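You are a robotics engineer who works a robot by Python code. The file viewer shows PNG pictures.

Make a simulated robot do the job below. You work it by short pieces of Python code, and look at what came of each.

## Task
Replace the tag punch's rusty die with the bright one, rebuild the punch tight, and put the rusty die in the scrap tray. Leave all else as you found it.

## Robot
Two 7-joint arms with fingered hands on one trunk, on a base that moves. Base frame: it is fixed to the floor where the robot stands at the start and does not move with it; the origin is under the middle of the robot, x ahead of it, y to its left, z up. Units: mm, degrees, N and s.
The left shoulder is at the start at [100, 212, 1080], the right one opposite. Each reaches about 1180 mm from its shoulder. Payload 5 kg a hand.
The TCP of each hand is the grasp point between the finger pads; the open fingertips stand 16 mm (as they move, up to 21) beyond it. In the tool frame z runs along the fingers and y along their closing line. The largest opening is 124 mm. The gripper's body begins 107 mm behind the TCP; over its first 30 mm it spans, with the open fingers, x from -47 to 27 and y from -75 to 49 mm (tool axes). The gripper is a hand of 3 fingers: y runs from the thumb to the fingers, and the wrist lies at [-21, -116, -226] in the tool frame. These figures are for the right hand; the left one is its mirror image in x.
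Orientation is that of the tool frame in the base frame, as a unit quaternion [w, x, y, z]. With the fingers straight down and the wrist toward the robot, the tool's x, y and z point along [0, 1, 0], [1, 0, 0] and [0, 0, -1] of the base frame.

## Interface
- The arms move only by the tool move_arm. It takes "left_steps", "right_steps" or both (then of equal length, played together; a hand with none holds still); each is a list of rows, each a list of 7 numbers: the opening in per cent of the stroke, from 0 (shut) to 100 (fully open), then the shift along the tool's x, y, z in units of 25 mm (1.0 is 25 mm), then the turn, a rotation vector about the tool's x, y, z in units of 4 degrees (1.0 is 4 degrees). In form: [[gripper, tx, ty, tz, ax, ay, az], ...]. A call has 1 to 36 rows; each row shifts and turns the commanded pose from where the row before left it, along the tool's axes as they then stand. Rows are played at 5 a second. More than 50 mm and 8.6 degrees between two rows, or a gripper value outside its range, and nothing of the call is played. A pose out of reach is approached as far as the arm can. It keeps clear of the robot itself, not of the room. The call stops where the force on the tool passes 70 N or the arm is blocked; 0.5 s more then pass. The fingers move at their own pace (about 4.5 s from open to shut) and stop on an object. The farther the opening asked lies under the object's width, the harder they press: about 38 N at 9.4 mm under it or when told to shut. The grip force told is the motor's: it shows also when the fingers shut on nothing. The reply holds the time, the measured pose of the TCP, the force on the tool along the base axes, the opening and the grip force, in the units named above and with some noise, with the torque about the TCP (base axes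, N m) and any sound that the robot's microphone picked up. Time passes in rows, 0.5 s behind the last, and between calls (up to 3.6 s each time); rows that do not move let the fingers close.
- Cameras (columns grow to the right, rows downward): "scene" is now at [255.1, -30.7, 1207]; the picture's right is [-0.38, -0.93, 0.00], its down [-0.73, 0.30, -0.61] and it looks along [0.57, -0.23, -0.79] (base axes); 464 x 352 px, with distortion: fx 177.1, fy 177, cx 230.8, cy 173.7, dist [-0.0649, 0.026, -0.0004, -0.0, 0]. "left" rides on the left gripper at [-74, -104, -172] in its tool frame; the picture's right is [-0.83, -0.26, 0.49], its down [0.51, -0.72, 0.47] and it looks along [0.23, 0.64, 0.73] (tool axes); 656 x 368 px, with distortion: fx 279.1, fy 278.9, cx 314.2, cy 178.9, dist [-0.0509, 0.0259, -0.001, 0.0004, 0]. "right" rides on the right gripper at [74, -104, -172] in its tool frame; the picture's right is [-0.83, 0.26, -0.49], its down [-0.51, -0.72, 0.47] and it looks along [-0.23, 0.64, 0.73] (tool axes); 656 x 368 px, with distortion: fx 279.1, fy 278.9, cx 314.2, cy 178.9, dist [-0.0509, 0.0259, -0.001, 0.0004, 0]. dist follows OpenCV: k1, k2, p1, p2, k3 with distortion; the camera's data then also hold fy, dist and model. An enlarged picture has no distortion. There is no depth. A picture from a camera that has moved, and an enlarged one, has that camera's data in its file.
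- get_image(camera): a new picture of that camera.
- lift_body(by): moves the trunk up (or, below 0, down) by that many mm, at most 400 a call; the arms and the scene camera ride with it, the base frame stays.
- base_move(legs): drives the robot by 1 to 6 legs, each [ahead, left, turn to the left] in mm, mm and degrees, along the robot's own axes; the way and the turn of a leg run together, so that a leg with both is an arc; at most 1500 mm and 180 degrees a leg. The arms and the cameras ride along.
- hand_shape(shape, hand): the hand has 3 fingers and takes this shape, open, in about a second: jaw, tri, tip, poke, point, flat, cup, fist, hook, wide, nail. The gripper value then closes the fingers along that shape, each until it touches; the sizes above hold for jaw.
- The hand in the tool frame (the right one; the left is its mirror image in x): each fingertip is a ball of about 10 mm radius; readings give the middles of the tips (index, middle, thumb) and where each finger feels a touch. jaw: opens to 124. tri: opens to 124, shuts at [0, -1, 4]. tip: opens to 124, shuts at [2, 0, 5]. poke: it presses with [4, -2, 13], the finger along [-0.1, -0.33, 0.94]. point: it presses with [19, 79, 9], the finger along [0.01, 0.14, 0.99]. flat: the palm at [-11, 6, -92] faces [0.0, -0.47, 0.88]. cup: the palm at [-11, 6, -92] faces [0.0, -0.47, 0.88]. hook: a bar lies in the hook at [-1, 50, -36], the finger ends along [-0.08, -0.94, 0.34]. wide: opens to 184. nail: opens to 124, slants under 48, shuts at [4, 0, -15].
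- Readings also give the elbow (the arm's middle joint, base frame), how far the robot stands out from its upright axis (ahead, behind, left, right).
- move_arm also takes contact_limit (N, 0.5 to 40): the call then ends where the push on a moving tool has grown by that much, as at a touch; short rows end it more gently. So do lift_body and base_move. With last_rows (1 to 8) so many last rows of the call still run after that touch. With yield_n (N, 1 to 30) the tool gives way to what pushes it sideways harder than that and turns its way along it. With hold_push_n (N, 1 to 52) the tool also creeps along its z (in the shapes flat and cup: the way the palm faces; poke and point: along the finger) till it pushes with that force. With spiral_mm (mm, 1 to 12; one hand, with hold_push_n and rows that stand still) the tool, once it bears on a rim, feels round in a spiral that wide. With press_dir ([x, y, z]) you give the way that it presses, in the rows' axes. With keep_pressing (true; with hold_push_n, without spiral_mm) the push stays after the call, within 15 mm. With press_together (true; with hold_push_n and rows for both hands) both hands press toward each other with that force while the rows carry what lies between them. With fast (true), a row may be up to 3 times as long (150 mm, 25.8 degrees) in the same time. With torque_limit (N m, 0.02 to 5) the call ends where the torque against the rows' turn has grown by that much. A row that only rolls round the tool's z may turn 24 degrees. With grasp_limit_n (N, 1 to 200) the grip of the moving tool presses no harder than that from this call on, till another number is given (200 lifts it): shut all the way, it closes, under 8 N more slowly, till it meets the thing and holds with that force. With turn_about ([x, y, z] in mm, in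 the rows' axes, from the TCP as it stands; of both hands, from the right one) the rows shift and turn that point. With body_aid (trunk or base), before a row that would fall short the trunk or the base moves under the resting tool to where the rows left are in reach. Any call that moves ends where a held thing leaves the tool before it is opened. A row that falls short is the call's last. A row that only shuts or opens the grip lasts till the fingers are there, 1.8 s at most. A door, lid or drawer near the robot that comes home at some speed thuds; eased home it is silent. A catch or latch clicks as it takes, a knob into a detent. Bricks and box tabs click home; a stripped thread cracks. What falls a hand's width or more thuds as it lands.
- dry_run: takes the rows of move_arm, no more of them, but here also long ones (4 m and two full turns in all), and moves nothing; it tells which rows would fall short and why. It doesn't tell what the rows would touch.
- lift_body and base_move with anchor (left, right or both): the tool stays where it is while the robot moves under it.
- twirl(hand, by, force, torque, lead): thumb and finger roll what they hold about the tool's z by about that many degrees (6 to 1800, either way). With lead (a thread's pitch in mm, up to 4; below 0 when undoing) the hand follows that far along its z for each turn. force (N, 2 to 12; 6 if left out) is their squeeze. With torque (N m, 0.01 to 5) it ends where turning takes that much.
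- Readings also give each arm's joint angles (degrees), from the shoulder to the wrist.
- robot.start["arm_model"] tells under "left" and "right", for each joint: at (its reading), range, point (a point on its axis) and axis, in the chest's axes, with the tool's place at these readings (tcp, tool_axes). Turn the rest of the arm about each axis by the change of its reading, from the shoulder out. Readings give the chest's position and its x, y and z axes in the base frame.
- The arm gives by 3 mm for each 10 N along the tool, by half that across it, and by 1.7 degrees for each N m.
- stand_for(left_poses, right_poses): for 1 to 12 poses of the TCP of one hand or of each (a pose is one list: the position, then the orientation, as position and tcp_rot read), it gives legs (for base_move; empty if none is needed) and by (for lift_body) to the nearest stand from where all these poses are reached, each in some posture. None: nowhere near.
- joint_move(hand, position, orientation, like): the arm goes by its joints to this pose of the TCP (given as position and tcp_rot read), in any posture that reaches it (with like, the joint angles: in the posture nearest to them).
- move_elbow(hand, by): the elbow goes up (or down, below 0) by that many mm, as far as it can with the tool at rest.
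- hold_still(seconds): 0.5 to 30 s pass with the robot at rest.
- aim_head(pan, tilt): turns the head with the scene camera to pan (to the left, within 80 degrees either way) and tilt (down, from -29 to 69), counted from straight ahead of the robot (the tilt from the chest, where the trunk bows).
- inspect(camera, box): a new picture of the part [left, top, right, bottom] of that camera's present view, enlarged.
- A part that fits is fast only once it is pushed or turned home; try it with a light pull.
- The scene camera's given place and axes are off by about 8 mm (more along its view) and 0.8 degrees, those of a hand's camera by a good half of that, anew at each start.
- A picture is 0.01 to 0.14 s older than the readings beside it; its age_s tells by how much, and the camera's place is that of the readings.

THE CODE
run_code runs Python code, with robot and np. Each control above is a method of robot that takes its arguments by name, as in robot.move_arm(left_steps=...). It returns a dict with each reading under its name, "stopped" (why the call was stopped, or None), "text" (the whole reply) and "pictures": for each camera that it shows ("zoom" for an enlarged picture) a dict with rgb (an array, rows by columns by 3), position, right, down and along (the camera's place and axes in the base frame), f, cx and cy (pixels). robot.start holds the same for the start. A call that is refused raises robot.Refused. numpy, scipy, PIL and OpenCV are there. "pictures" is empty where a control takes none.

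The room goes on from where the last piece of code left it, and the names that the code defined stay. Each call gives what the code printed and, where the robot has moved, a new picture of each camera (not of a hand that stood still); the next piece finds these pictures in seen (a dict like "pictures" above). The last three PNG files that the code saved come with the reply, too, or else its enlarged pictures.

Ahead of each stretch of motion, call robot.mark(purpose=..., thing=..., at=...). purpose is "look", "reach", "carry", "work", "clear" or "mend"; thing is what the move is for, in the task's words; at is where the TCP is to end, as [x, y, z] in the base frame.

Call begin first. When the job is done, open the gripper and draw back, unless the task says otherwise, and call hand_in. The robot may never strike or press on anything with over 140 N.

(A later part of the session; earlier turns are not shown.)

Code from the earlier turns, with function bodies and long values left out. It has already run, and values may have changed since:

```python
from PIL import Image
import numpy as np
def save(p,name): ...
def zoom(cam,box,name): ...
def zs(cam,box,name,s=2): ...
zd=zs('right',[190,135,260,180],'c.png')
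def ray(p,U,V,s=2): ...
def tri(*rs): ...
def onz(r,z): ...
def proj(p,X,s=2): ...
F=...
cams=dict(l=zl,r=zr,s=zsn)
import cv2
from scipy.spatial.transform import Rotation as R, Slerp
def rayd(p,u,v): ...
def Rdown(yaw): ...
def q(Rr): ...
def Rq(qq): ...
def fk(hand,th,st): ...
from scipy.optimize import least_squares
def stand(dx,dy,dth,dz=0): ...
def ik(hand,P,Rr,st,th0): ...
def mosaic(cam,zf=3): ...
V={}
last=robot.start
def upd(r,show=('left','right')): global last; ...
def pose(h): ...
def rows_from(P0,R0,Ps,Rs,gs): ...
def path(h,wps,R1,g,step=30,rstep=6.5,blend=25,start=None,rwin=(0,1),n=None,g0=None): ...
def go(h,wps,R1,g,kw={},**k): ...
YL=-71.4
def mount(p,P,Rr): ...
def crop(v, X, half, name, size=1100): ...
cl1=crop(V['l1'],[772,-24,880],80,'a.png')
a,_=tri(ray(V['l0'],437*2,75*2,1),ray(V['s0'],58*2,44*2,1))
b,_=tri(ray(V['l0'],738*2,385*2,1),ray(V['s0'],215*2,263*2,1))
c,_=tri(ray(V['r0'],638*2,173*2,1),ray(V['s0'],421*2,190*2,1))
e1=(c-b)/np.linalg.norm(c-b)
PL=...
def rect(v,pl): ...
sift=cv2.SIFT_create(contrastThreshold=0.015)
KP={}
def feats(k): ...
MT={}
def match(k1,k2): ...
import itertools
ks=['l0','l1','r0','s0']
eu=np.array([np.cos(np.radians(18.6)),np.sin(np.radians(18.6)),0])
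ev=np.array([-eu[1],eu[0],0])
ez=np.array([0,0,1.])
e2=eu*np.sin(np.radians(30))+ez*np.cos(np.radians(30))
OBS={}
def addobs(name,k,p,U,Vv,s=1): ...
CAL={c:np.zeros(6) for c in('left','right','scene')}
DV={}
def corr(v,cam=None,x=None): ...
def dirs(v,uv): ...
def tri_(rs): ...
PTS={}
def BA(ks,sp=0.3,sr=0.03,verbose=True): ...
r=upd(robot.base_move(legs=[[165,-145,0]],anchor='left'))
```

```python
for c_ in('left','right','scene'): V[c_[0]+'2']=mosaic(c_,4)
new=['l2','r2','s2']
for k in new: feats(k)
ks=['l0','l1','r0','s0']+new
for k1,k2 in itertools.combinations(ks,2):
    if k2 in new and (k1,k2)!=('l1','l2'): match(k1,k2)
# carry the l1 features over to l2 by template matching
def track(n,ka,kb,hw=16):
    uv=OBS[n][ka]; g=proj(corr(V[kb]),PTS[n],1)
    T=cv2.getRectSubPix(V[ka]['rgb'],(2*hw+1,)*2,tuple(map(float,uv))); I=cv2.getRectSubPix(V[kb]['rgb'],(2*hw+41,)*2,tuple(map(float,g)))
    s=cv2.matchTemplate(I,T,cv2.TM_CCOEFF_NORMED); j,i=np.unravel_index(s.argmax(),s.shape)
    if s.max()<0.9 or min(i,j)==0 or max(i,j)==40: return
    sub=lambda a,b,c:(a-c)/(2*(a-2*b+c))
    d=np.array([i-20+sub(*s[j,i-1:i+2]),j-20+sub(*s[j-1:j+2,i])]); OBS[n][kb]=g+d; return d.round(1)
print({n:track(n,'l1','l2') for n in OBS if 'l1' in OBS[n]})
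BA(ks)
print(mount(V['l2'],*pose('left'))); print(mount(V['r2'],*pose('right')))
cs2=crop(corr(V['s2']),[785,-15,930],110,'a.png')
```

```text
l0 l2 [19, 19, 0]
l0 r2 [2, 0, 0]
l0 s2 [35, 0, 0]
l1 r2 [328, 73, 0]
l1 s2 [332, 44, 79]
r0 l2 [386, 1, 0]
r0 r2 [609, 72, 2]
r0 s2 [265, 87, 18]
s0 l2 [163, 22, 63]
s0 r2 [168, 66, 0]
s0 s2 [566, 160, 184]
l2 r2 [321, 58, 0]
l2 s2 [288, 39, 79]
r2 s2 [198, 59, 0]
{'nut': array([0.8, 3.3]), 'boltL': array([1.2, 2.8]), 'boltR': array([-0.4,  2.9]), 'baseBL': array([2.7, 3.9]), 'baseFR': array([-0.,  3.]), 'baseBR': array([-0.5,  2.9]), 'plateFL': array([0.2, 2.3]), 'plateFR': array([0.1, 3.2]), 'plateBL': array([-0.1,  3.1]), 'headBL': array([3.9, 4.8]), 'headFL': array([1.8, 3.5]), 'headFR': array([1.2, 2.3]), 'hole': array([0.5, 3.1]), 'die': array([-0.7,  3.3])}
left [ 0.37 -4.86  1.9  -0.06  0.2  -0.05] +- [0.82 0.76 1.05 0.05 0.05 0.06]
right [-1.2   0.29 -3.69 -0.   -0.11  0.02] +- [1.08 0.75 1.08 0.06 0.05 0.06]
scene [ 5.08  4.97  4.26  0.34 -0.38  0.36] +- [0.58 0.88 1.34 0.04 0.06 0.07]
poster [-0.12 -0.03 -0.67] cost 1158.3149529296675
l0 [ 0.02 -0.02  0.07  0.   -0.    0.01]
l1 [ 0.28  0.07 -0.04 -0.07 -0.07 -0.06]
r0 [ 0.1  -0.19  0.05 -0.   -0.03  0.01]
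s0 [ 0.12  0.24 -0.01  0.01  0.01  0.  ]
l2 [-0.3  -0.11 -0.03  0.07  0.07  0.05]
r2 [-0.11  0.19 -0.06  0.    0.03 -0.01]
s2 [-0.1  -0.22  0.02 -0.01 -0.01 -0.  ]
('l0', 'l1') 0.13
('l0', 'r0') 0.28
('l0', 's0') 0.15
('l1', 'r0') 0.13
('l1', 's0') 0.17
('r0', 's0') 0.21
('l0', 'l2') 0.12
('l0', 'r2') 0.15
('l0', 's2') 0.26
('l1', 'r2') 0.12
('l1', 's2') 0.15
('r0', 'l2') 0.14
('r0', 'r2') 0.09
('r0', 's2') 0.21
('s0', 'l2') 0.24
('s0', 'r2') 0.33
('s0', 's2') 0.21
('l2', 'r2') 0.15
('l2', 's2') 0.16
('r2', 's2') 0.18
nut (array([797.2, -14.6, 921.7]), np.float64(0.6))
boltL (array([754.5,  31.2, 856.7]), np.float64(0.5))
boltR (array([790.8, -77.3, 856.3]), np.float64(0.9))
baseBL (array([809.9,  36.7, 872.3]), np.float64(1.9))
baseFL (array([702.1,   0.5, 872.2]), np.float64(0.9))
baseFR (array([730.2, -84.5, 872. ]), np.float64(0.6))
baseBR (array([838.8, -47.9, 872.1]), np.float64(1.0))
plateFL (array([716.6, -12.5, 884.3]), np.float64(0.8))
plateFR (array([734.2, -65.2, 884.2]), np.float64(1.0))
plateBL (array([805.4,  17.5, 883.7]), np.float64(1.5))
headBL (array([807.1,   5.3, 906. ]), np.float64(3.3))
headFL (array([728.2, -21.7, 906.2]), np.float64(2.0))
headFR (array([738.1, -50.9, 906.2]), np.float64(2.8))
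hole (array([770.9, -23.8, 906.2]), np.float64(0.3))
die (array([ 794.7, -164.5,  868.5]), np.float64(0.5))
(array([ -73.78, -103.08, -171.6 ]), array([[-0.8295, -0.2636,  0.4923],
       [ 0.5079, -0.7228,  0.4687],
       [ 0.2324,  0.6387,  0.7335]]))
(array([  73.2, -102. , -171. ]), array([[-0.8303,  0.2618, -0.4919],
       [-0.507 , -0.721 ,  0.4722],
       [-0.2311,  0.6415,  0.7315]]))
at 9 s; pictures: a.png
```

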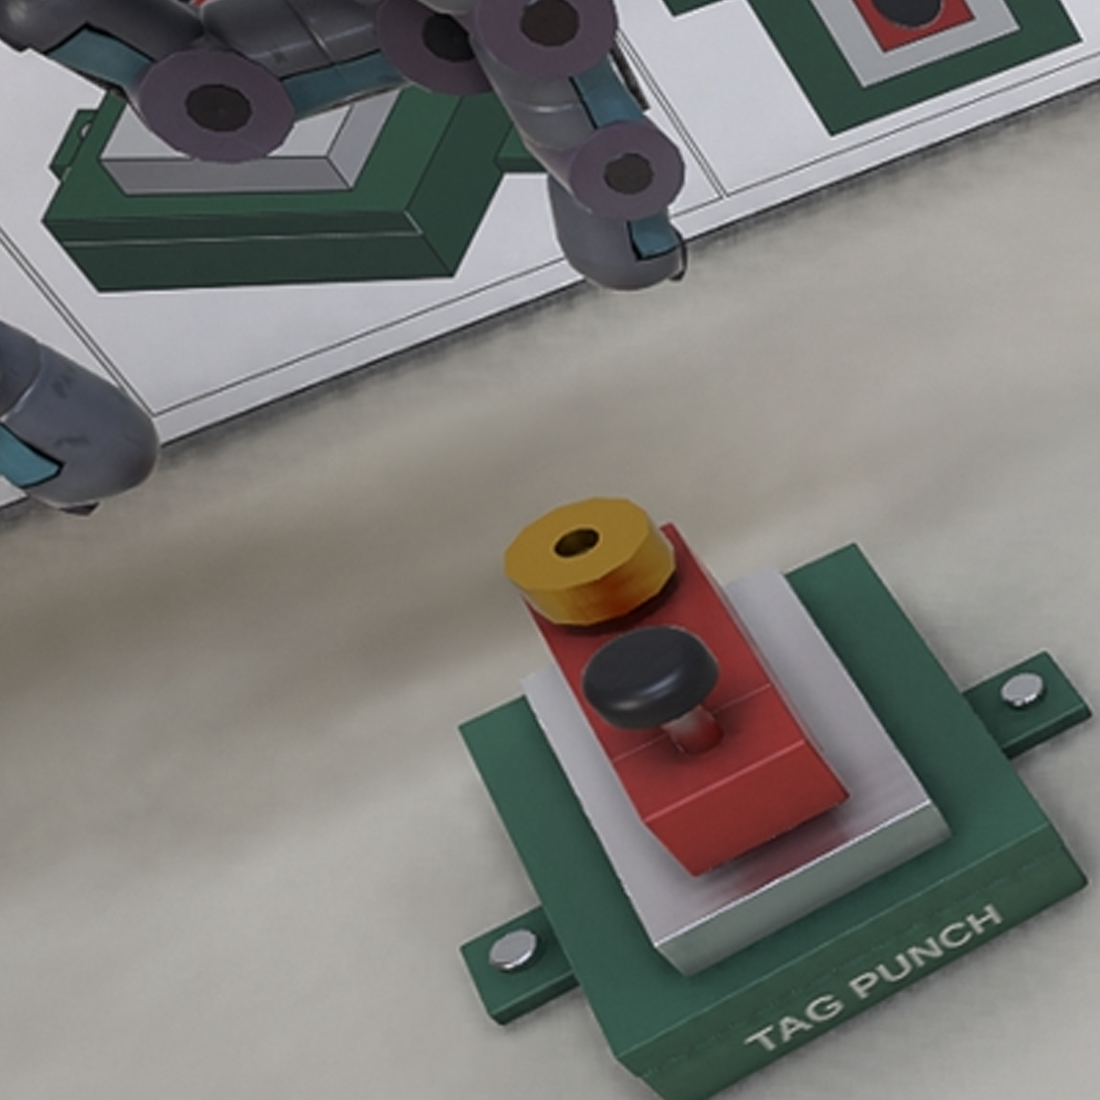

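```python
def mnt(h):
    s=1 if h=='left' else -1
    B=np.array([[-0.830,-s*0.2623,s*0.492],[s*0.5073,-0.7215,0.4712],[s*0.2314,0.6407,0.732]]).T
    return np.array([-s*74.,-104,-172]),R.from_matrix(B)
def tool_from(p,h):
    t,Rm=mnt(h); Rt=R.from_matrix(np.array([p['right'],p['down'],p['along']]).T)*Rm.inv()
    return p['position']-Rt.apply(t),Rt
def pose(h): return tool_from(robot.get_image(camera=h)['pictures'][h],h)
def tips(h):
    P,Rr=pose(h); return P+Rr.apply(np.array(last[h+'_fingertips']))
def ps(h):
    P,Rr=pose(h); M=Rr.as_matrix(); T=P+Rr.apply(np.array(last[h+'_fingertips']))
    print(h,'TCP',P.round(1),'yaw %.2f'%np.degrees(np.arctan2(M[1,1],M[0,1])),'z',M[:,2].round(4),'pinch mid',((T[0]+T[2])/2).round(1),'uvz',loc(P).round(1),'tips uvz',loc(T).round(1).tolist())
O=np.array([770.6,-23.8,0])
def W(u,v,z): return O+u*eu+v*ev+z*ez
def loc(X): return (np.array(X)-O)@np.array([eu,ev,ez]).T
def circ(C,r,n=48): 
    a=np.linspace(0,2*np.pi,n); return np.array(C)+r*np.c_[np.cos(a),np.sin(a),0*a]
def ball(v,C,r=10):
    d=C-v['position'];d=d/np.linalg.norm(d);a=np.cross(d,ez);a/=np.linalg.norm(a);b=np.cross(d,a);t=np.linspace(0,2*np.pi,48)
    return C+r*(np.outer(np.cos(t),a)+np.outer(np.sin(t),b))
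def draw(v,curves,name,col=(0,255,255)):
    im=v['rgb'].copy()
    for c in curves: cv2.polylines(im,[(proj(v,np.array(c),1)*16).astype(np.int32)],False,col,1,cv2.LINE_AA,4)
    if name: Image.fromarray(im).save(name)
    return im
def look(cam,X,half,name=None,size=900):
    p0=robot.get_image(camera=cam)['pictures'][cam]; pc=corr(p0,cam)
    d=np.array(X)-pc['position']; z=d@pc['along']; x,y=d@pc['right']/z,d@pc['down']/z
    r2=x*x+y*y; k=1+p0['dist'][0]*r2+p0['dist'][1]*r2*r2
    u,v=p0['cx']+p0['f']*x*k,p0['cy']+p0['f']*y*k; hp=half*p0['f']/z; H,Wd=p0['rgb'].shape[:2]
    box=[int(max(0,u-hp)),int(max(0,v-hp)),int(min(Wd,u+hp+1)),int(min(H,v+hp+1))]
    zz=robot.inspect(camera=cam,box=box)['pictures']['zoom']
    return crop(corr(zz,cam),X,half,name,size)
ps('left'); ps('right')
for n in PTS: print(n,loc(PTS[n]).round(1))
T=tips('left'); N=PTS['nut']
for cam,nm in(('scene','a.png'),('left','b.png')):
    v=look(cam,[790,0,950],110 if cam=='scene' else 80,size=1100)
    draw(v,[ball(v,T[0]),ball(v,T[2]),circ(N,15),circ(N-[0,0,12],15),circ(W(-26,0,926),12)],nm)
```

```text
left TCP [793.4 -10.  984.7] yaw -71.47 z [ 0.0019  0.0052 -1.    ] pinch mid [793.8  -9.5 980.4] uvz [ 26.    5.8 984.7] tips uvz [[26.3, -39.0, 979.1], [39.1, 9.1, 1041.3], [26.8, 51.2, 981.7]]
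right TCP [ 821.3 -416.5 1025. ] yaw -0.00 z [ 0.001   0.0005 -1.    ] pinch mid [ 820.5 -412.2 1022.3] uvz [ -77.2 -388.4 1025. ] tips uvz [[-6.8, -402.3, 1021.0], [-13.3, -426.0, 1019.9], [-146.3, -365.7, 1023.6]]
nut [ 28.1   0.3 921.7]
boltL [  2.3  57.2 856.7]
boltR [  2.  -57.1 856.3]
baseBL [ 56.6  44.8 872.3]
baseFL [-57.2  44.9 872.2]
baseFR [-57.7 -44.7 872. ]
baseBR [ 57.  -44.6 872.1]
plateFL [-47.5  27.9 884.3]
plateFR [-47.7 -27.7 884.2]
plateBL [ 46.2  28.  883.7]
headBL [ 43.9  15.9 906. ]
headFL [-39.5  15.6 906.2]
headFR [-39.5 -15.3 906.2]
hole [  0.3  -0.1 906.2]
die [ -22.1 -141.   868.5]
at 9 s; pictures: a.png, b.png
```

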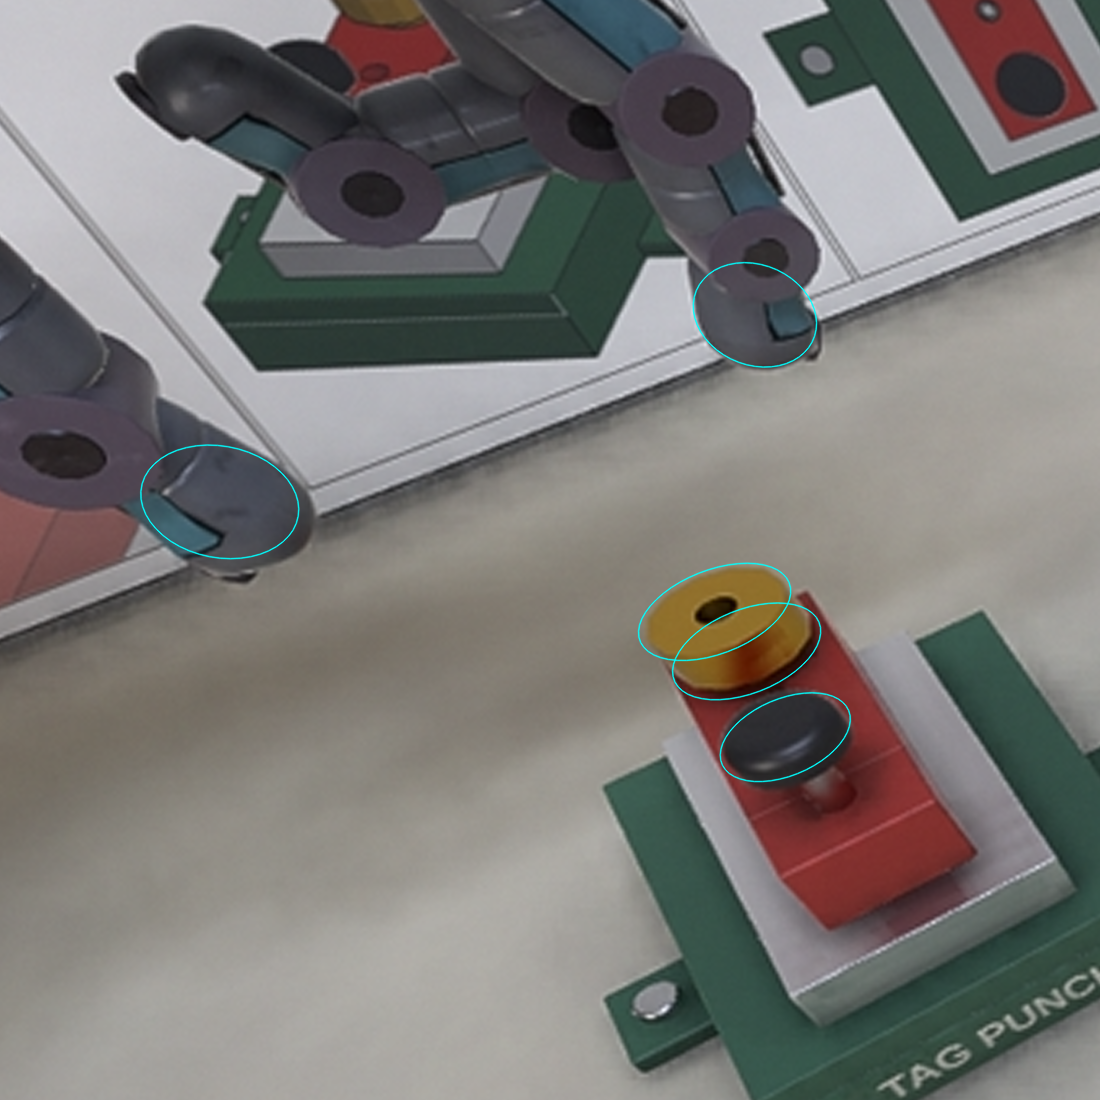

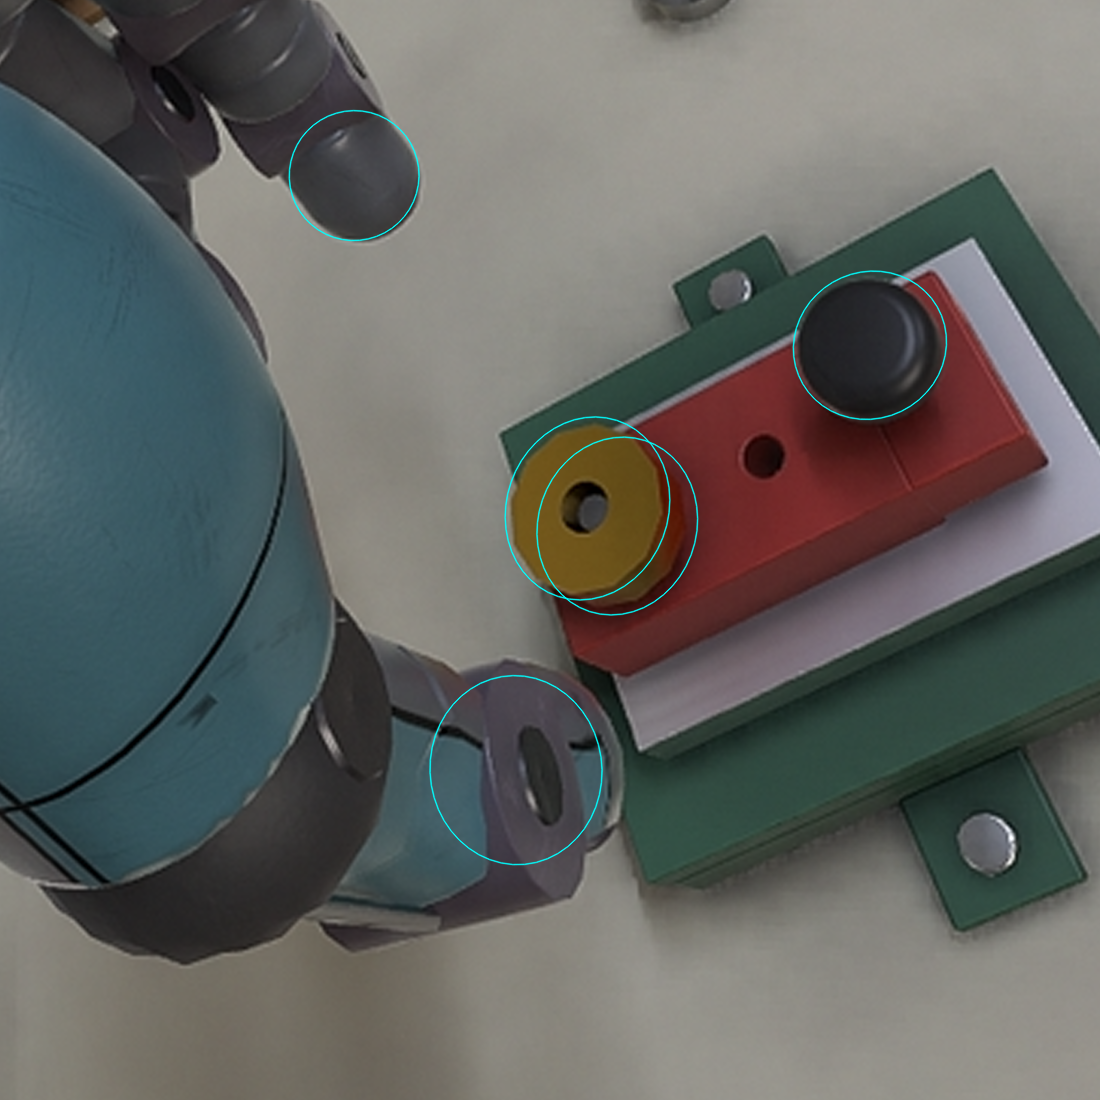

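```python
RL=Rdown(YL)
Pn=W(28.3,0.4,922.0)
robot.mark(purpose='reach',thing='nut of the tag punch',at=Pn.tolist())
r=go('left',[Pn+[0,0,25],Pn],RL,32,step=12)
ps('left')
v=look('scene',N,50,'a.png'); v=look('left',N,45,'b.png')
```

```text
stopped: None t 10.8
  left [795.9, -15.1, 922.1] yaw -71.5 z [ 0.002  0.002 -1.   ] F [0.7, 0.2, -1.0] T [0.03, 0.01, 0.04] op 39.2 gf 0.1 tips [[-0.9, 28.9, 5.3], [13.3, -3.7, -55.8], [0.5, -31.8, 4.3]]
  * left joints allow a turn about the tool's z of [170.0, -180.0]
left TCP [797.1 -15.4 922.5] yaw -71.58 z [ 0.0011  0.0046 -1.    ] pinch mid [796.4 -14.1 917.7] uvz [ 27.7  -0.5 922.5] tips uvz [[26.8, -29.4, 917.1], [40.9, 3.0, 978.3], [28.4, 31.3, 918.3]]
at 11 s; pictures: scene, left, a.png, b.png
```

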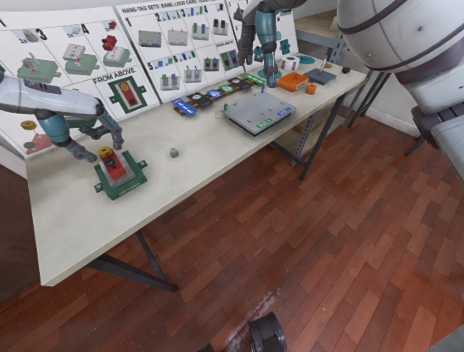

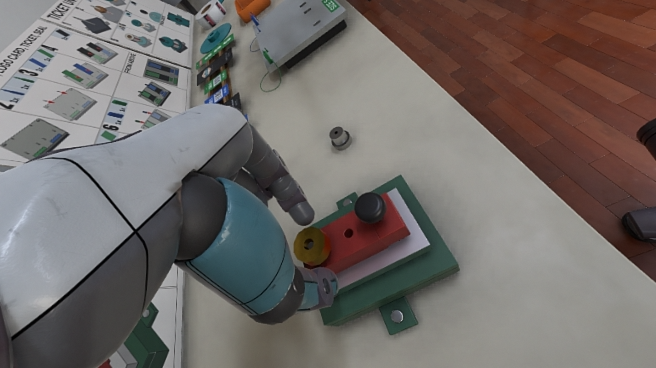

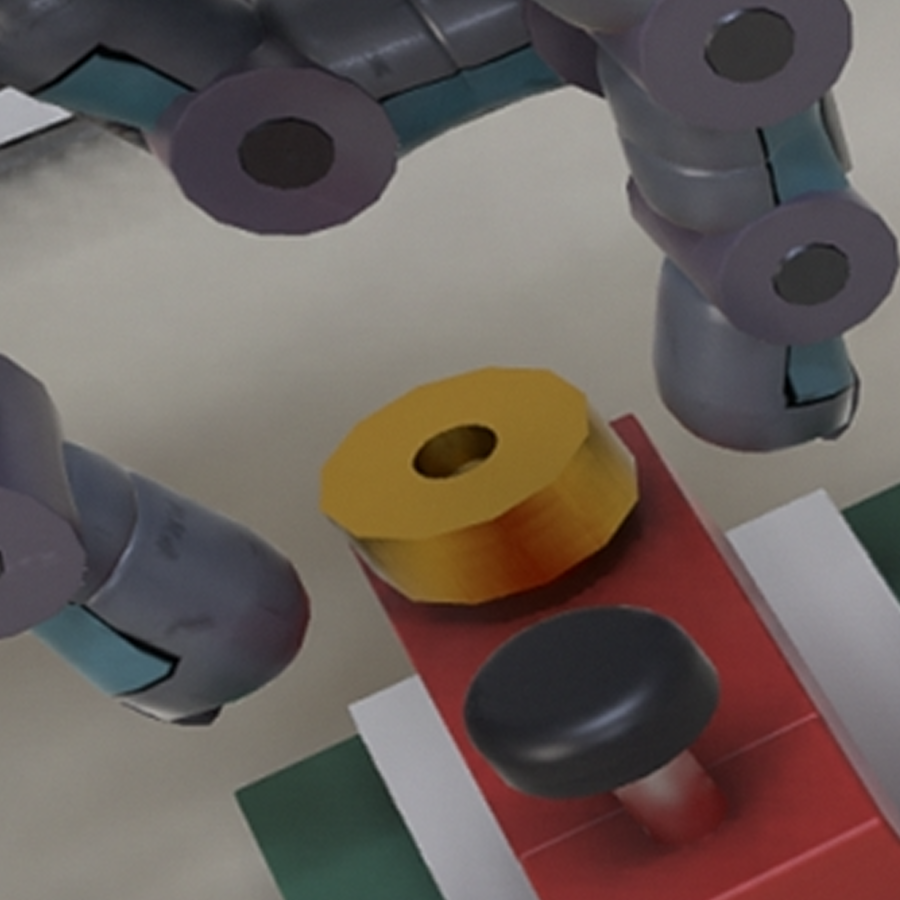

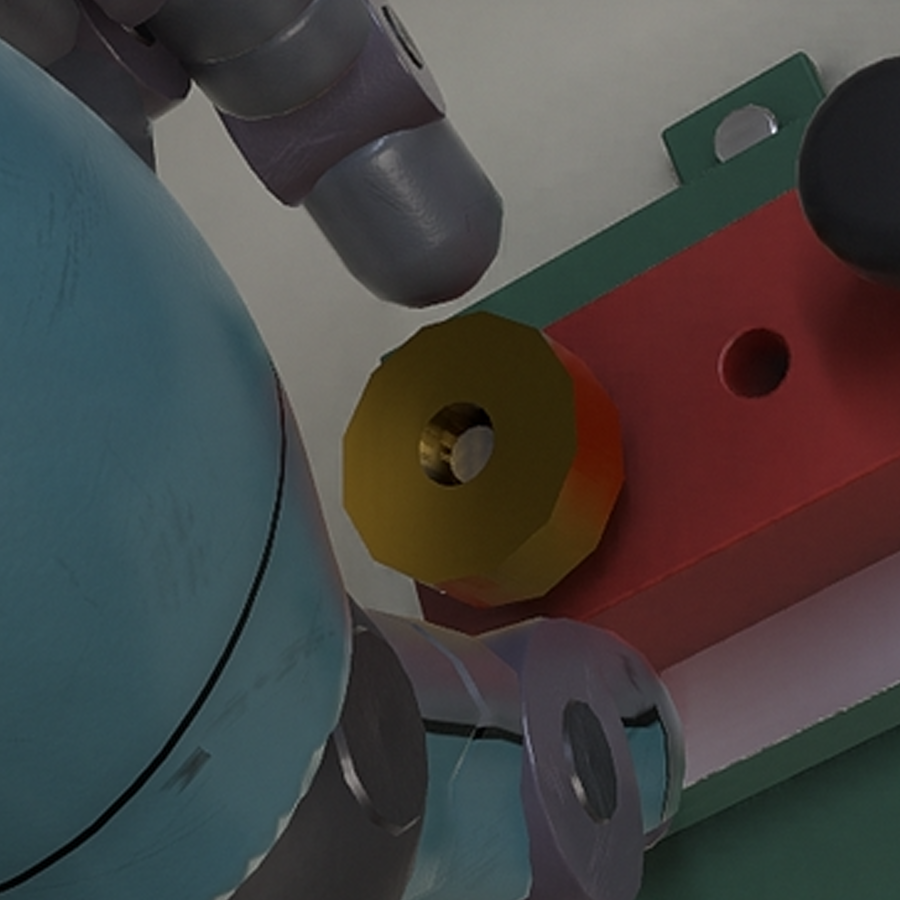

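```python
ref_l=v; ref_s=look('scene',N,50)
print('nut seen',loc(onz(ray(ref_l,457,444,1),921.7)), loc(tri(ray(ref_l,457,444,1),ray(ref_s,454,451,1))[0]))
robot.mark(purpose='work',thing='nut of the tag punch',at=(Pn+[0,0,10]).tolist())
r=upd(robot.twirl(hand='left',by=-360,force=8,torque=0.8,lead=-2),('left',))
print(r['text'][:600])
ps('left')
vs=look('scene',N,50,'a.png'); vl=look('left',N,45,'b.png')
```

```text
nut seen [ 27.22737097   0.01643499 921.7       ] [ 27.22737097   0.01643499 921.9       ]
stopped: None t 76.1
  left [797.6, -13.7, 925.2] yaw 58.4 z [ 0.007 -0.019 -1.   ] F [-0.3, -0.8, 0.6] T [0.04, 0.0, -0.04] op 34.9 gf 0.0 tips [[-0.8, 27.2, 4.6], [13.1, -5.0, -59.8], [0.3, -28.6, 3.9]]
  * left_mean force [0.14, -0.21, -0.2]
  * right_mean force [-0.21, 0.02, 0.06]
  * fingers rolled -360.0
  * strokes 8
clock: 76.1
left_position: [797.6, -13.7, 925.2]
left_tcp_rot: [0.006, 0.272, 0.962, -0.008]
left_force: [-0.3, -0.8, 0.6]
left_mean force: [0.14, -0.21, -0.2]
left_ft_torque: [0.04, 0.0, -0.04]
left_opening: 34.9
left_grasp_force: 0.0
left_shape: tip
left_fingertips: [[-0.8, 27.2, 4.6], [13.1, -5.0, -59.8], [0.3, -28.6, 3.9]]
left_joint angles: [153.8, 36.7, -110.8, 125.1, 82.9, -103.1, 141.3]
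left_elbow: [625.1, 322.8, 1254.6]
right_position: [819.6, -416.2, 1025.5]
right_tcp_rot: [0.0, 0.707, 0.707, 0.0]
right_force: [-0.7, -1.0, 0.7]
right_mean force: [-0.21, 0.02, 0.06]
right_ft_torque: [
left TCP [796.  -13.  924.6] yaw 58.55 z [ 0.0077 -0.0175 -0.9998] pinch mid [795.8 -13.8 920.4] uvz [ 27.5   2.1 924.6] tips uvz [[48.9, 18.9, 919.7], [15.1, 10.1, 984.3], [5.4, -16.1, 921.0]]
at 76 s; pictures: scene, left, a.png, b.png
```

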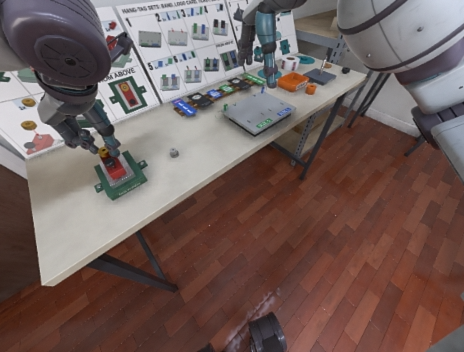

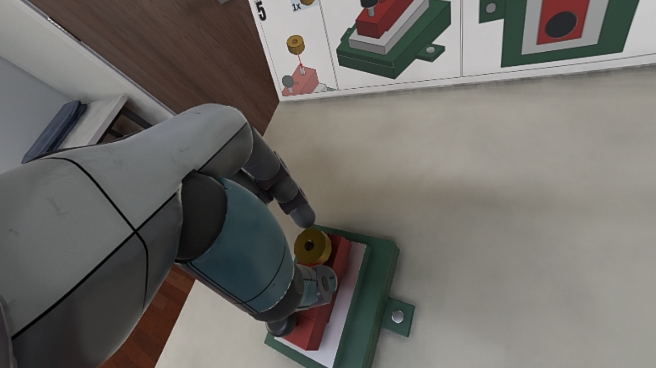

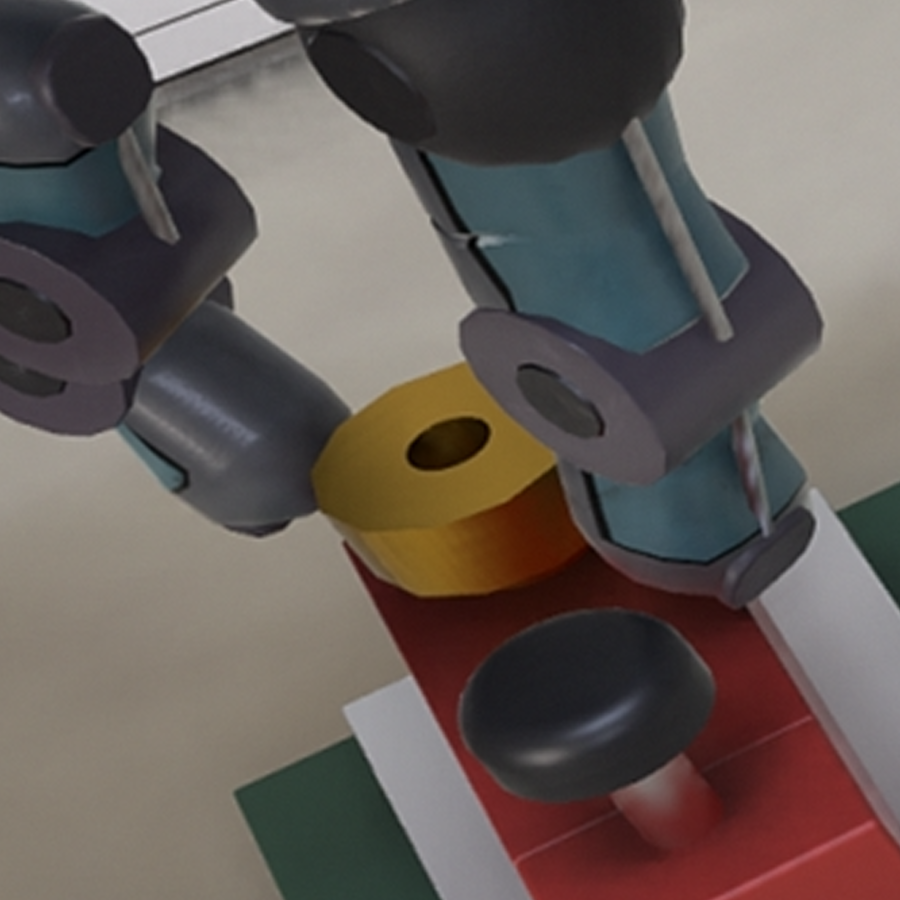

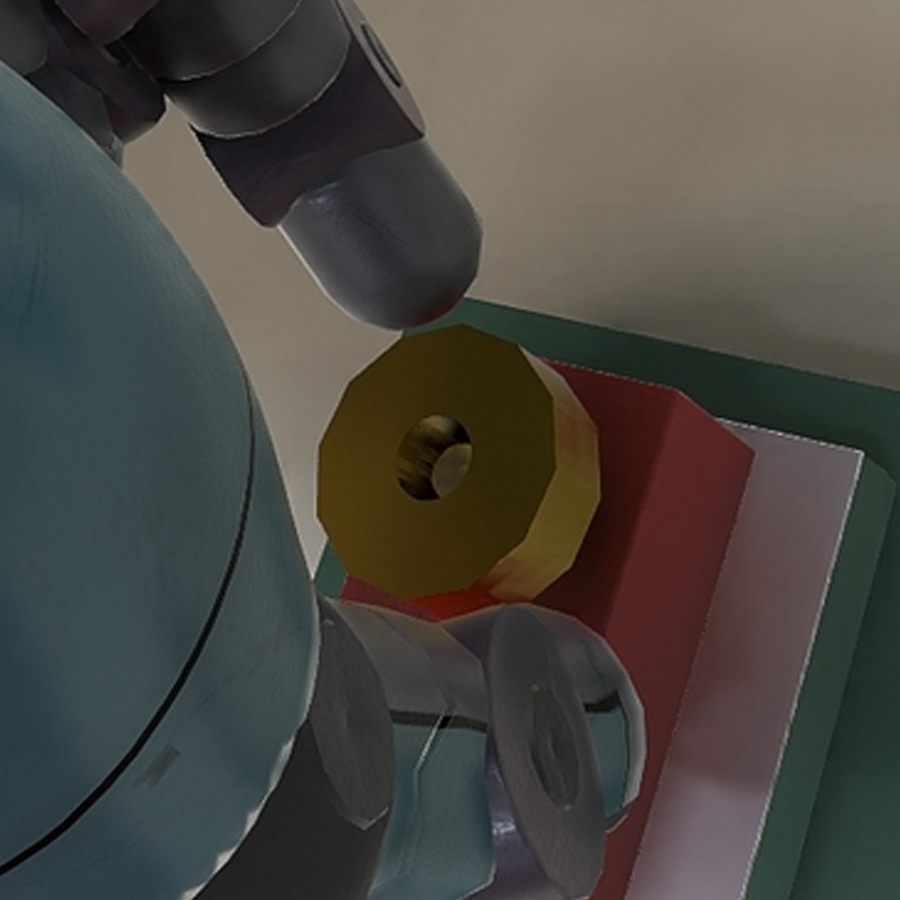

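```python
print(r['text'][600:])
def zon(rr,XY):
    o,d=rr; t=((np.array(XY)[:2]-o[:2])@d[:2])/(d[:2]@d[:2]); return (o+t*d)
print(loc(zon(ray(ref_s,454,451,1),N)),loc(zon(ray(vs,448,443,1),N)), tri(ray(vs,448,443,1),ray(vl,434,457,1)))
print('stud top',loc(tri(ray(ref_l,473,453,1),ray(vl,453,470,1))[0]),'nut',loc(onz(ray(vl,434,457,1),923)))
def nutang(v,pts,z):
    X=np.array([loc(onz(ray(v,*p,1),z)) for p in pts]); A=np.c_[2*X[:,:2],np.ones(len(X))]; s=np.linalg.lstsq(A,(X[:,:2]**2).sum(1),rcond=None)[0]
    return s[:2].round(2),np.sqrt(s[2]+s[0]**2+s[1]**2).round(2),(np.degrees(np.arctan2(X[:,1]-s[1],X[:,0]-s[0]))%30).round(1)
print(nutang(ref_l,[(482,310),(536,327),(570,377),(576,449),(551,519),(343,442),(345,512),(422,326)],921.7))
print(nutang(vl,[(464,323),(517,344),(550,397),(553,469),(525,539),(319,449),(318,520),(352,380)],923))
vp=crop(corr(V['l0']),onz(ray(V['l0'],758,298,.5),895),22,'a.png')
```

```text
-0.02, -0.03, -0.01]
right_opening: 123.5
right_grasp_force: 0.1
right_shape: jaw
right_fingertips: [[9.3, 71.2, 4.1], [-15.3, 72.6, 5.1], [-0.6, -72.7, 1.3]]
right_joint angles: [101.4, 56.8, -34.5, 126.2, -115.1, 105.1, -129.5]
right_elbow: [525.1, -751.1, 991.0]
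trunk travel left (down, up): [-270.0, 294.0]
robot x, y, heading: [161.7, -146.9, 0.1]
stands out: [755.0, 298.0, 557.0, 696.0]
chest position: [245.4, -147.8, 1092.7]
chest axes: [[0.8048, -0.0006, -0.5935], [0.0008, 1.0, 0.0], [0.5935, -0.0005, 0.8048]]
head pan, tilt: [-22.1, 52.1]
fingers rolled: -360.0
strokes: 8
[ 28.15207246   0.05869529 921.38487786] [ 28.15597494   0.01285254 922.50868817] (array([795.8, -15.2, 923.8]), [0.3, 0.3])
stud top [ 26.69151681   0.61881387 919.5       ] nut [ 26.81910053   0.99792123 923.        ]
(array([27.3 , -0.04]), np.float64(13.91), array([29.9,  1. ,  1.3, 29.9,  1.1,  1.9,  3.1, 29.8]))
(array([26.79,  1.09]), np.float64(13.83), array([ 7.7,  8.6,  8.8,  8.2,  8.8,  9.4, 10.6,  7. ]))
at 76 s; pictures: a.png
```

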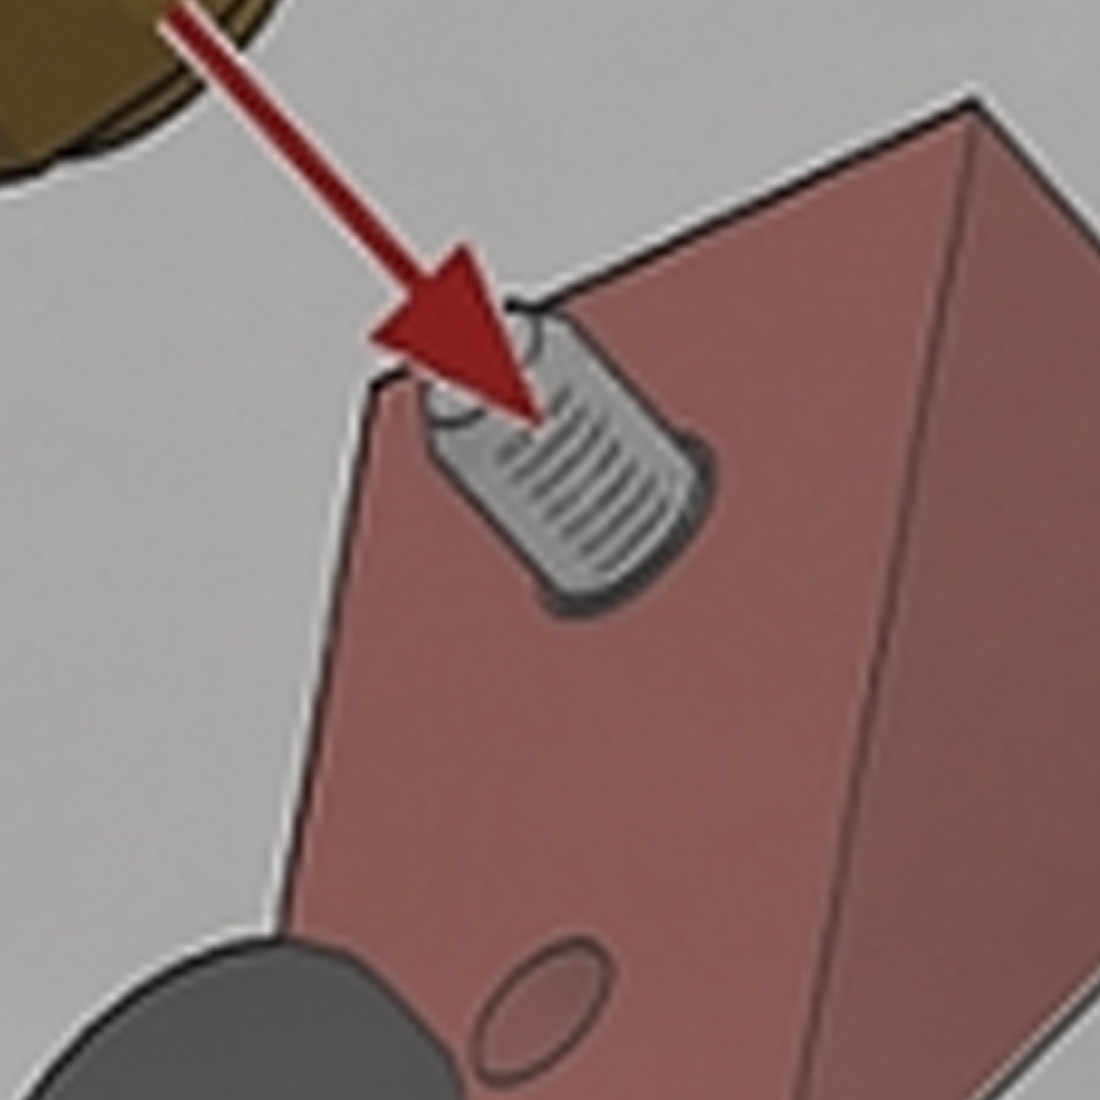

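```python
r=upd(robot.twirl(hand='left',by=-360,force=6,lead=-0.6),('left',))
print(r['left_joint angles'],r['left_elbow'])
ps('left')
vs=look('scene',N,50,'a.png'); vl=look('left',N,45,'b.png')
```

```text
stopped: it has come off its thread and is still held t 122.1
  left [798.5, -13.5, 935.8] yaw 87.7 z [-0.01  -0.018 -1.   ] F [0.6, 1.3, 0.6] T [0.01, 0.02, 0.03] op 22.4 gf 3.4 tips [[-2.1, 19.6, 6.0], [12.0, -3.2, -64.0], [-1.0, -21.6, 2.0]]
  * left_touch [[-2.2, 12.2, 10.2], None, [-1.2, -14.0, 10.3]]
  * fingers rolled -273.0
  * strokes 4
[153.7, 31.5, -111.4, 115.3, 99.9, -109.9, 164.2] [645.0, 287.0, 1266.0]
left TCP [795.5 -14.2 934.7] yaw 87.98 z [-0.0131 -0.0185 -0.9997] pinch mid [796.9 -15.4 930.7] uvz [ 26.6   1.1 934.7] tips uvz [[35.4, 18.6, 928.3], [15.4, 3.2, 998.9], [19.9, -19.5, 933.1]]
at 122 s; pictures: scene, left, a.png, b.png
```

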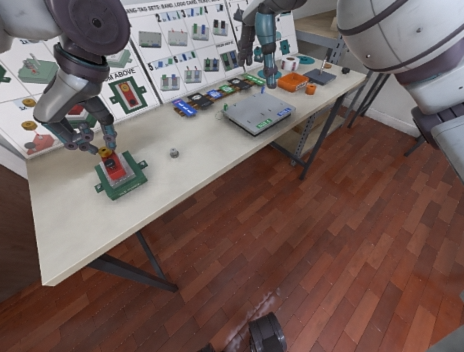

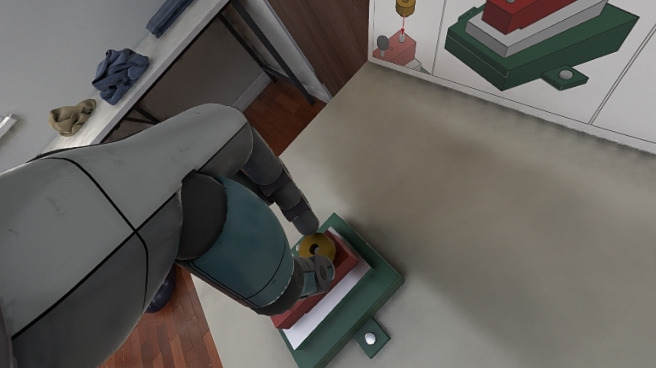

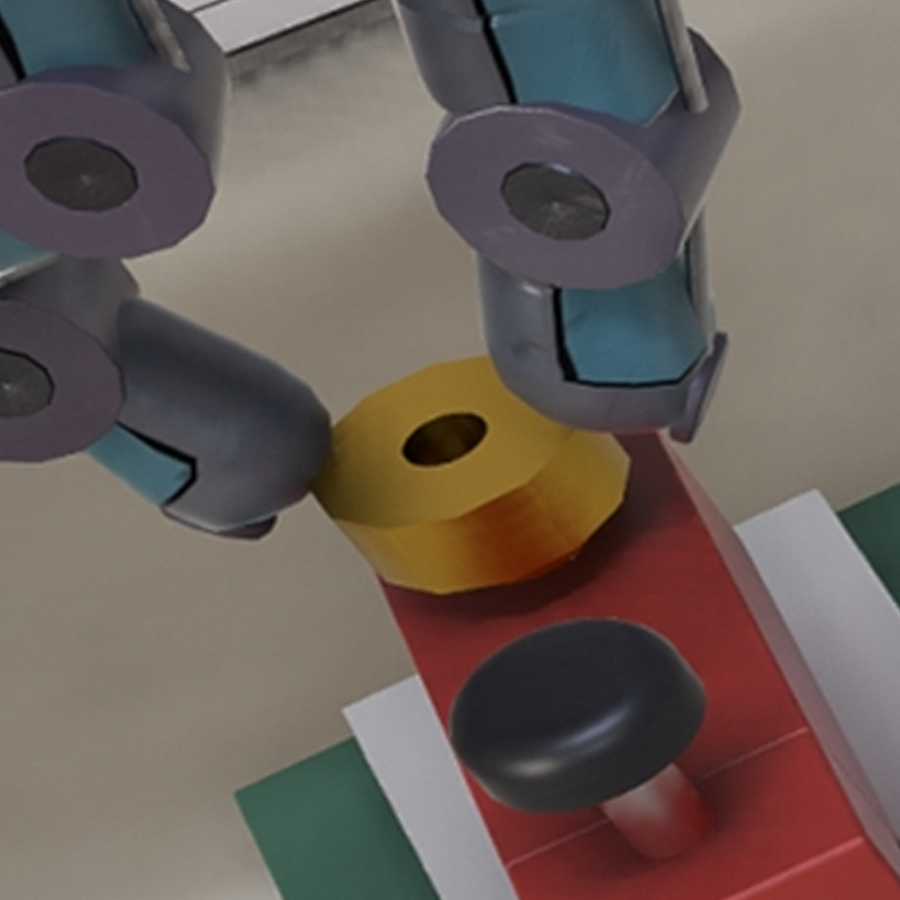

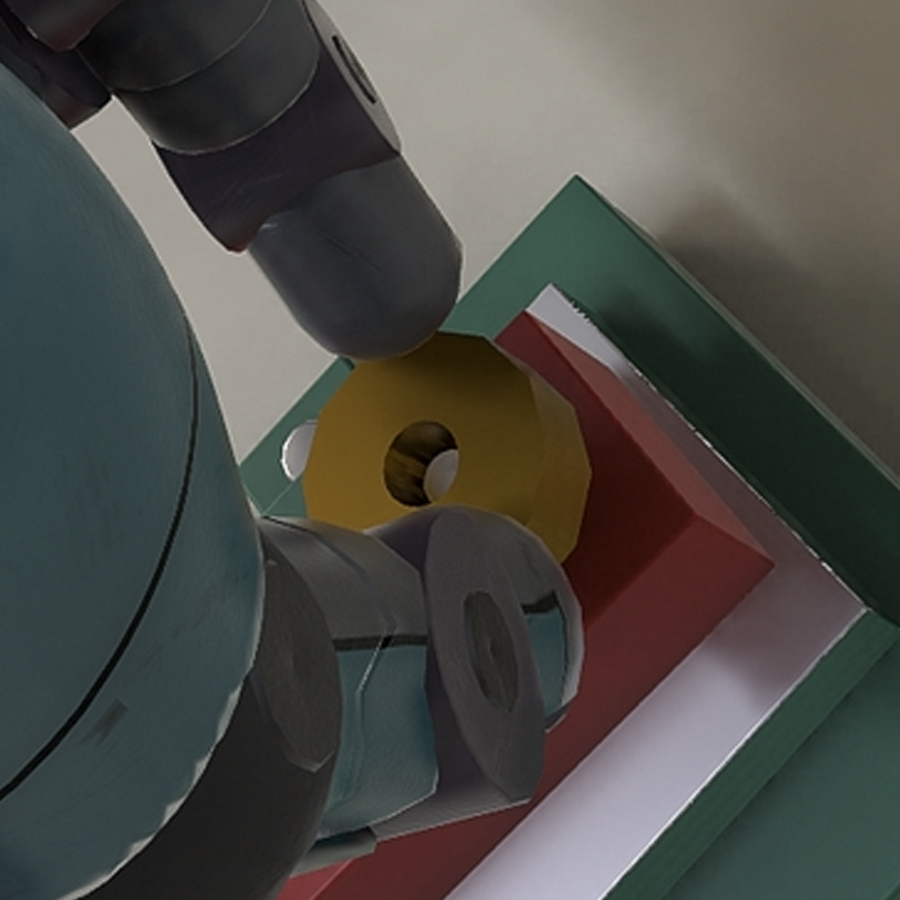

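```python
print(loc(zon(ray(vs,444,439,1),N)))
P0,R0=pose('left')
def yawrows(P0,R0,P1,y0,y1,n,g):
    w=np.minimum(1,np.minimum(np.arange(1,n+1),np.arange(n,0,-1))/2); t=np.cumsum(w)/w.sum()
    return rows_from(P0,R0,[P0+(P1-P0)*k for k in t],[Rdown(y0+(y1-y0)*k) for k in t],[g]*n)
for y1 in(-110,-120,-130):
    print(y1,robot.dry_run(left_steps=yawrows(P0,R0,W(28,0,923),88,y1,30,29))['text'])
th=np.array(last['left_joint angles'])
for y in range(80,-140,-20):
    rr=ik('left',W(28,0,923),Rdown(y),last,th); th=rr[0]; print(y,rr)
```

```text
[ 28.15369353   0.03768829 923.21939632]
-110 every row is in reach
left fingertips at the last pose, as now bent (base frame): [[792.0, -32.0, 919.0], [813.0, -15.0, 988.0], [807.0, 5.0, 921.0]]
-120 every row is in reach
left fingertips at the last pose, as now bent (base frame): [[789.0, -30.0, 919.0], [813.0, -17.0, 988.0], [810.0, 4.0, 921.0]]
-130 every row is in reach
left fingertips at the last pose, as now bent (base frame): [[787.0, -28.0, 919.0], [812.0, -19.0, 988.0], [813.0, 2.0, 921.0]]
80 (array([ 157.,   31., -116.,  118.,   96., -105.,  159.]), 0.0, array([ 637.,  279., 1287.]))
60 (array([ 155.,   35., -113.,  124.,   84., -103.,  143.]), 0.0, array([ 627.,  312., 1266.]))
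40 (array([ 151.,   42., -107.,  129.,   73.,  -99.,  124.]), 0.0, array([ 612.,  354., 1230.]))
20 (array([ 145.,   48., -100.,  133.,   65.,  -93.,  103.]), 0.0, array([ 589.,  397., 1184.]))
0 (array([138.,  55., -93., 134.,  63., -83.,  81.]), 0.0, array([ 561.,  433., 1141.]))
-20 (array([132.,  59., -87., 132.,  67., -73.,  57.]), 0.0, array([ 535.,  456., 1111.]))
-40 (array([127.,  61., -81., 128.,  78., -64.,  30.]), 0.0, array([ 521.,  466., 1091.]))
-60 (array([122.,  61., -76., 123.,  92., -63.,   3.]), 0.0, array([ 523.,  464., 1073.]))
-80 (array([118.,  58., -72., 117., 105., -68., -23.]), 0.0, array([ 541.,  451., 1054.]))
-100 (array([117.,  54., -69., 111., 115., -77., -44.]), 0.0, array([ 568.,  430., 1042.]))
-120 (array([118.,  49., -71., 105., 121., -87., -62.]), 0.0, array([ 596.,  404., 1046.]))
at 122 s; pictures: scene
```

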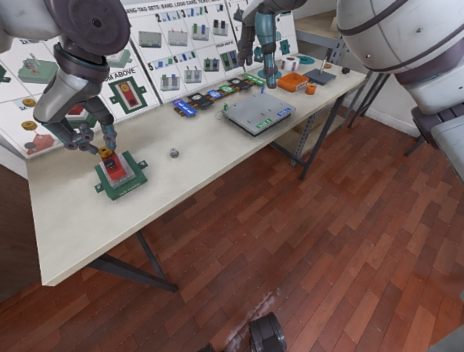

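```python
Sx=W(27.4,0.3,0)
robot.mark(purpose='mend',thing='nut of the tag punch',at=(Sx+[0,0,922.3]).tolist())
P0,R0=pose('left'); n=28
w=np.minimum(1,np.minimum(np.arange(1,n+1),np.arange(n,0,-1))/3); t=np.cumsum(w)/w.sum()
ys=88+(-125-88)*t; zs_=np.interp(ys[::-1],[-125,-20,65,88],[938,951,951,P0[2]])[::-1]
rows=rows_from(P0,R0,[Sx+[0,0,z] for z in zs_],[Rdown(y) for y in ys],[30]*n)
r=upd(robot.move_arm(left_steps=rows),('left',)); ps('left'); print(r['left_joint angles'],r['left_elbow'])
```

```text
stopped: None t 128.2
  left [798.9, -14.1, 939.1] yaw -125.1 z [ 0.001 -0.004 -1.   ] F [0.5, 0.4, 0.3] T [0.03, 0.03, 0.0] op 38.6 gf 0.0 tips [[-0.8, 27.6, 4.8], [12.4, -5.2, -56.7], [0.6, -29.1, 3.5]]
  * left joints allow a turn about the tool's z of [120.0, -220.0]
left TCP [798.6 -15.2 938.1] yaw -125.09 z [-0.0018 -0.0048 -1.    ] pinch mid [798.9 -14.5 934. ] uvz [ 29.3  -0.7 938.1] tips uvz [[6.5, -16.4, 933.4], [41.0, -7.4, 994.8], [53.1, 16.0, 934.5]]
[133.3, 49.5, -89.4, 103.3, 131.0, -82.4, -72.0] [597.7, 404.4, 1124.9]
at 128 s; pictures: scene, left
```

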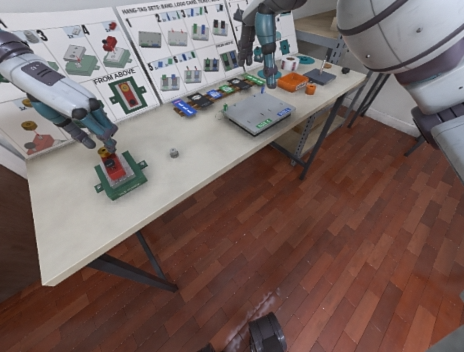

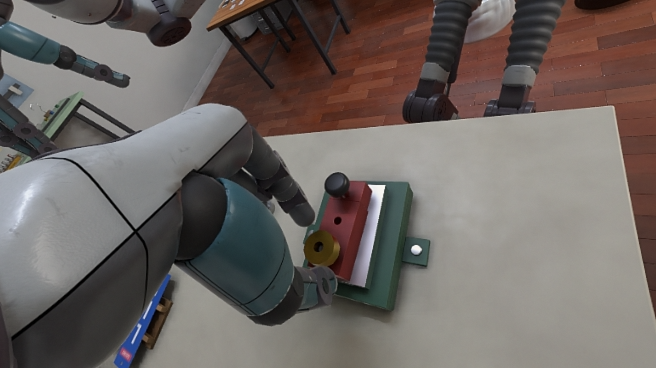

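```python
N=W(28.1,0.1,921.7)
vl=look('left',N,45); draw(vl,[circ(Sx+[0,0,923.5],14),circ(Sx+[0,0,923.5],4.4)],'a.png')
vs=look('scene',N,50); T=tips('left'); draw(vs,[ball(vs,T[0]),ball(vs,T[2],11.5)],'b.png');
```

```text
at 128 s; pictures: a.png, b.png
```

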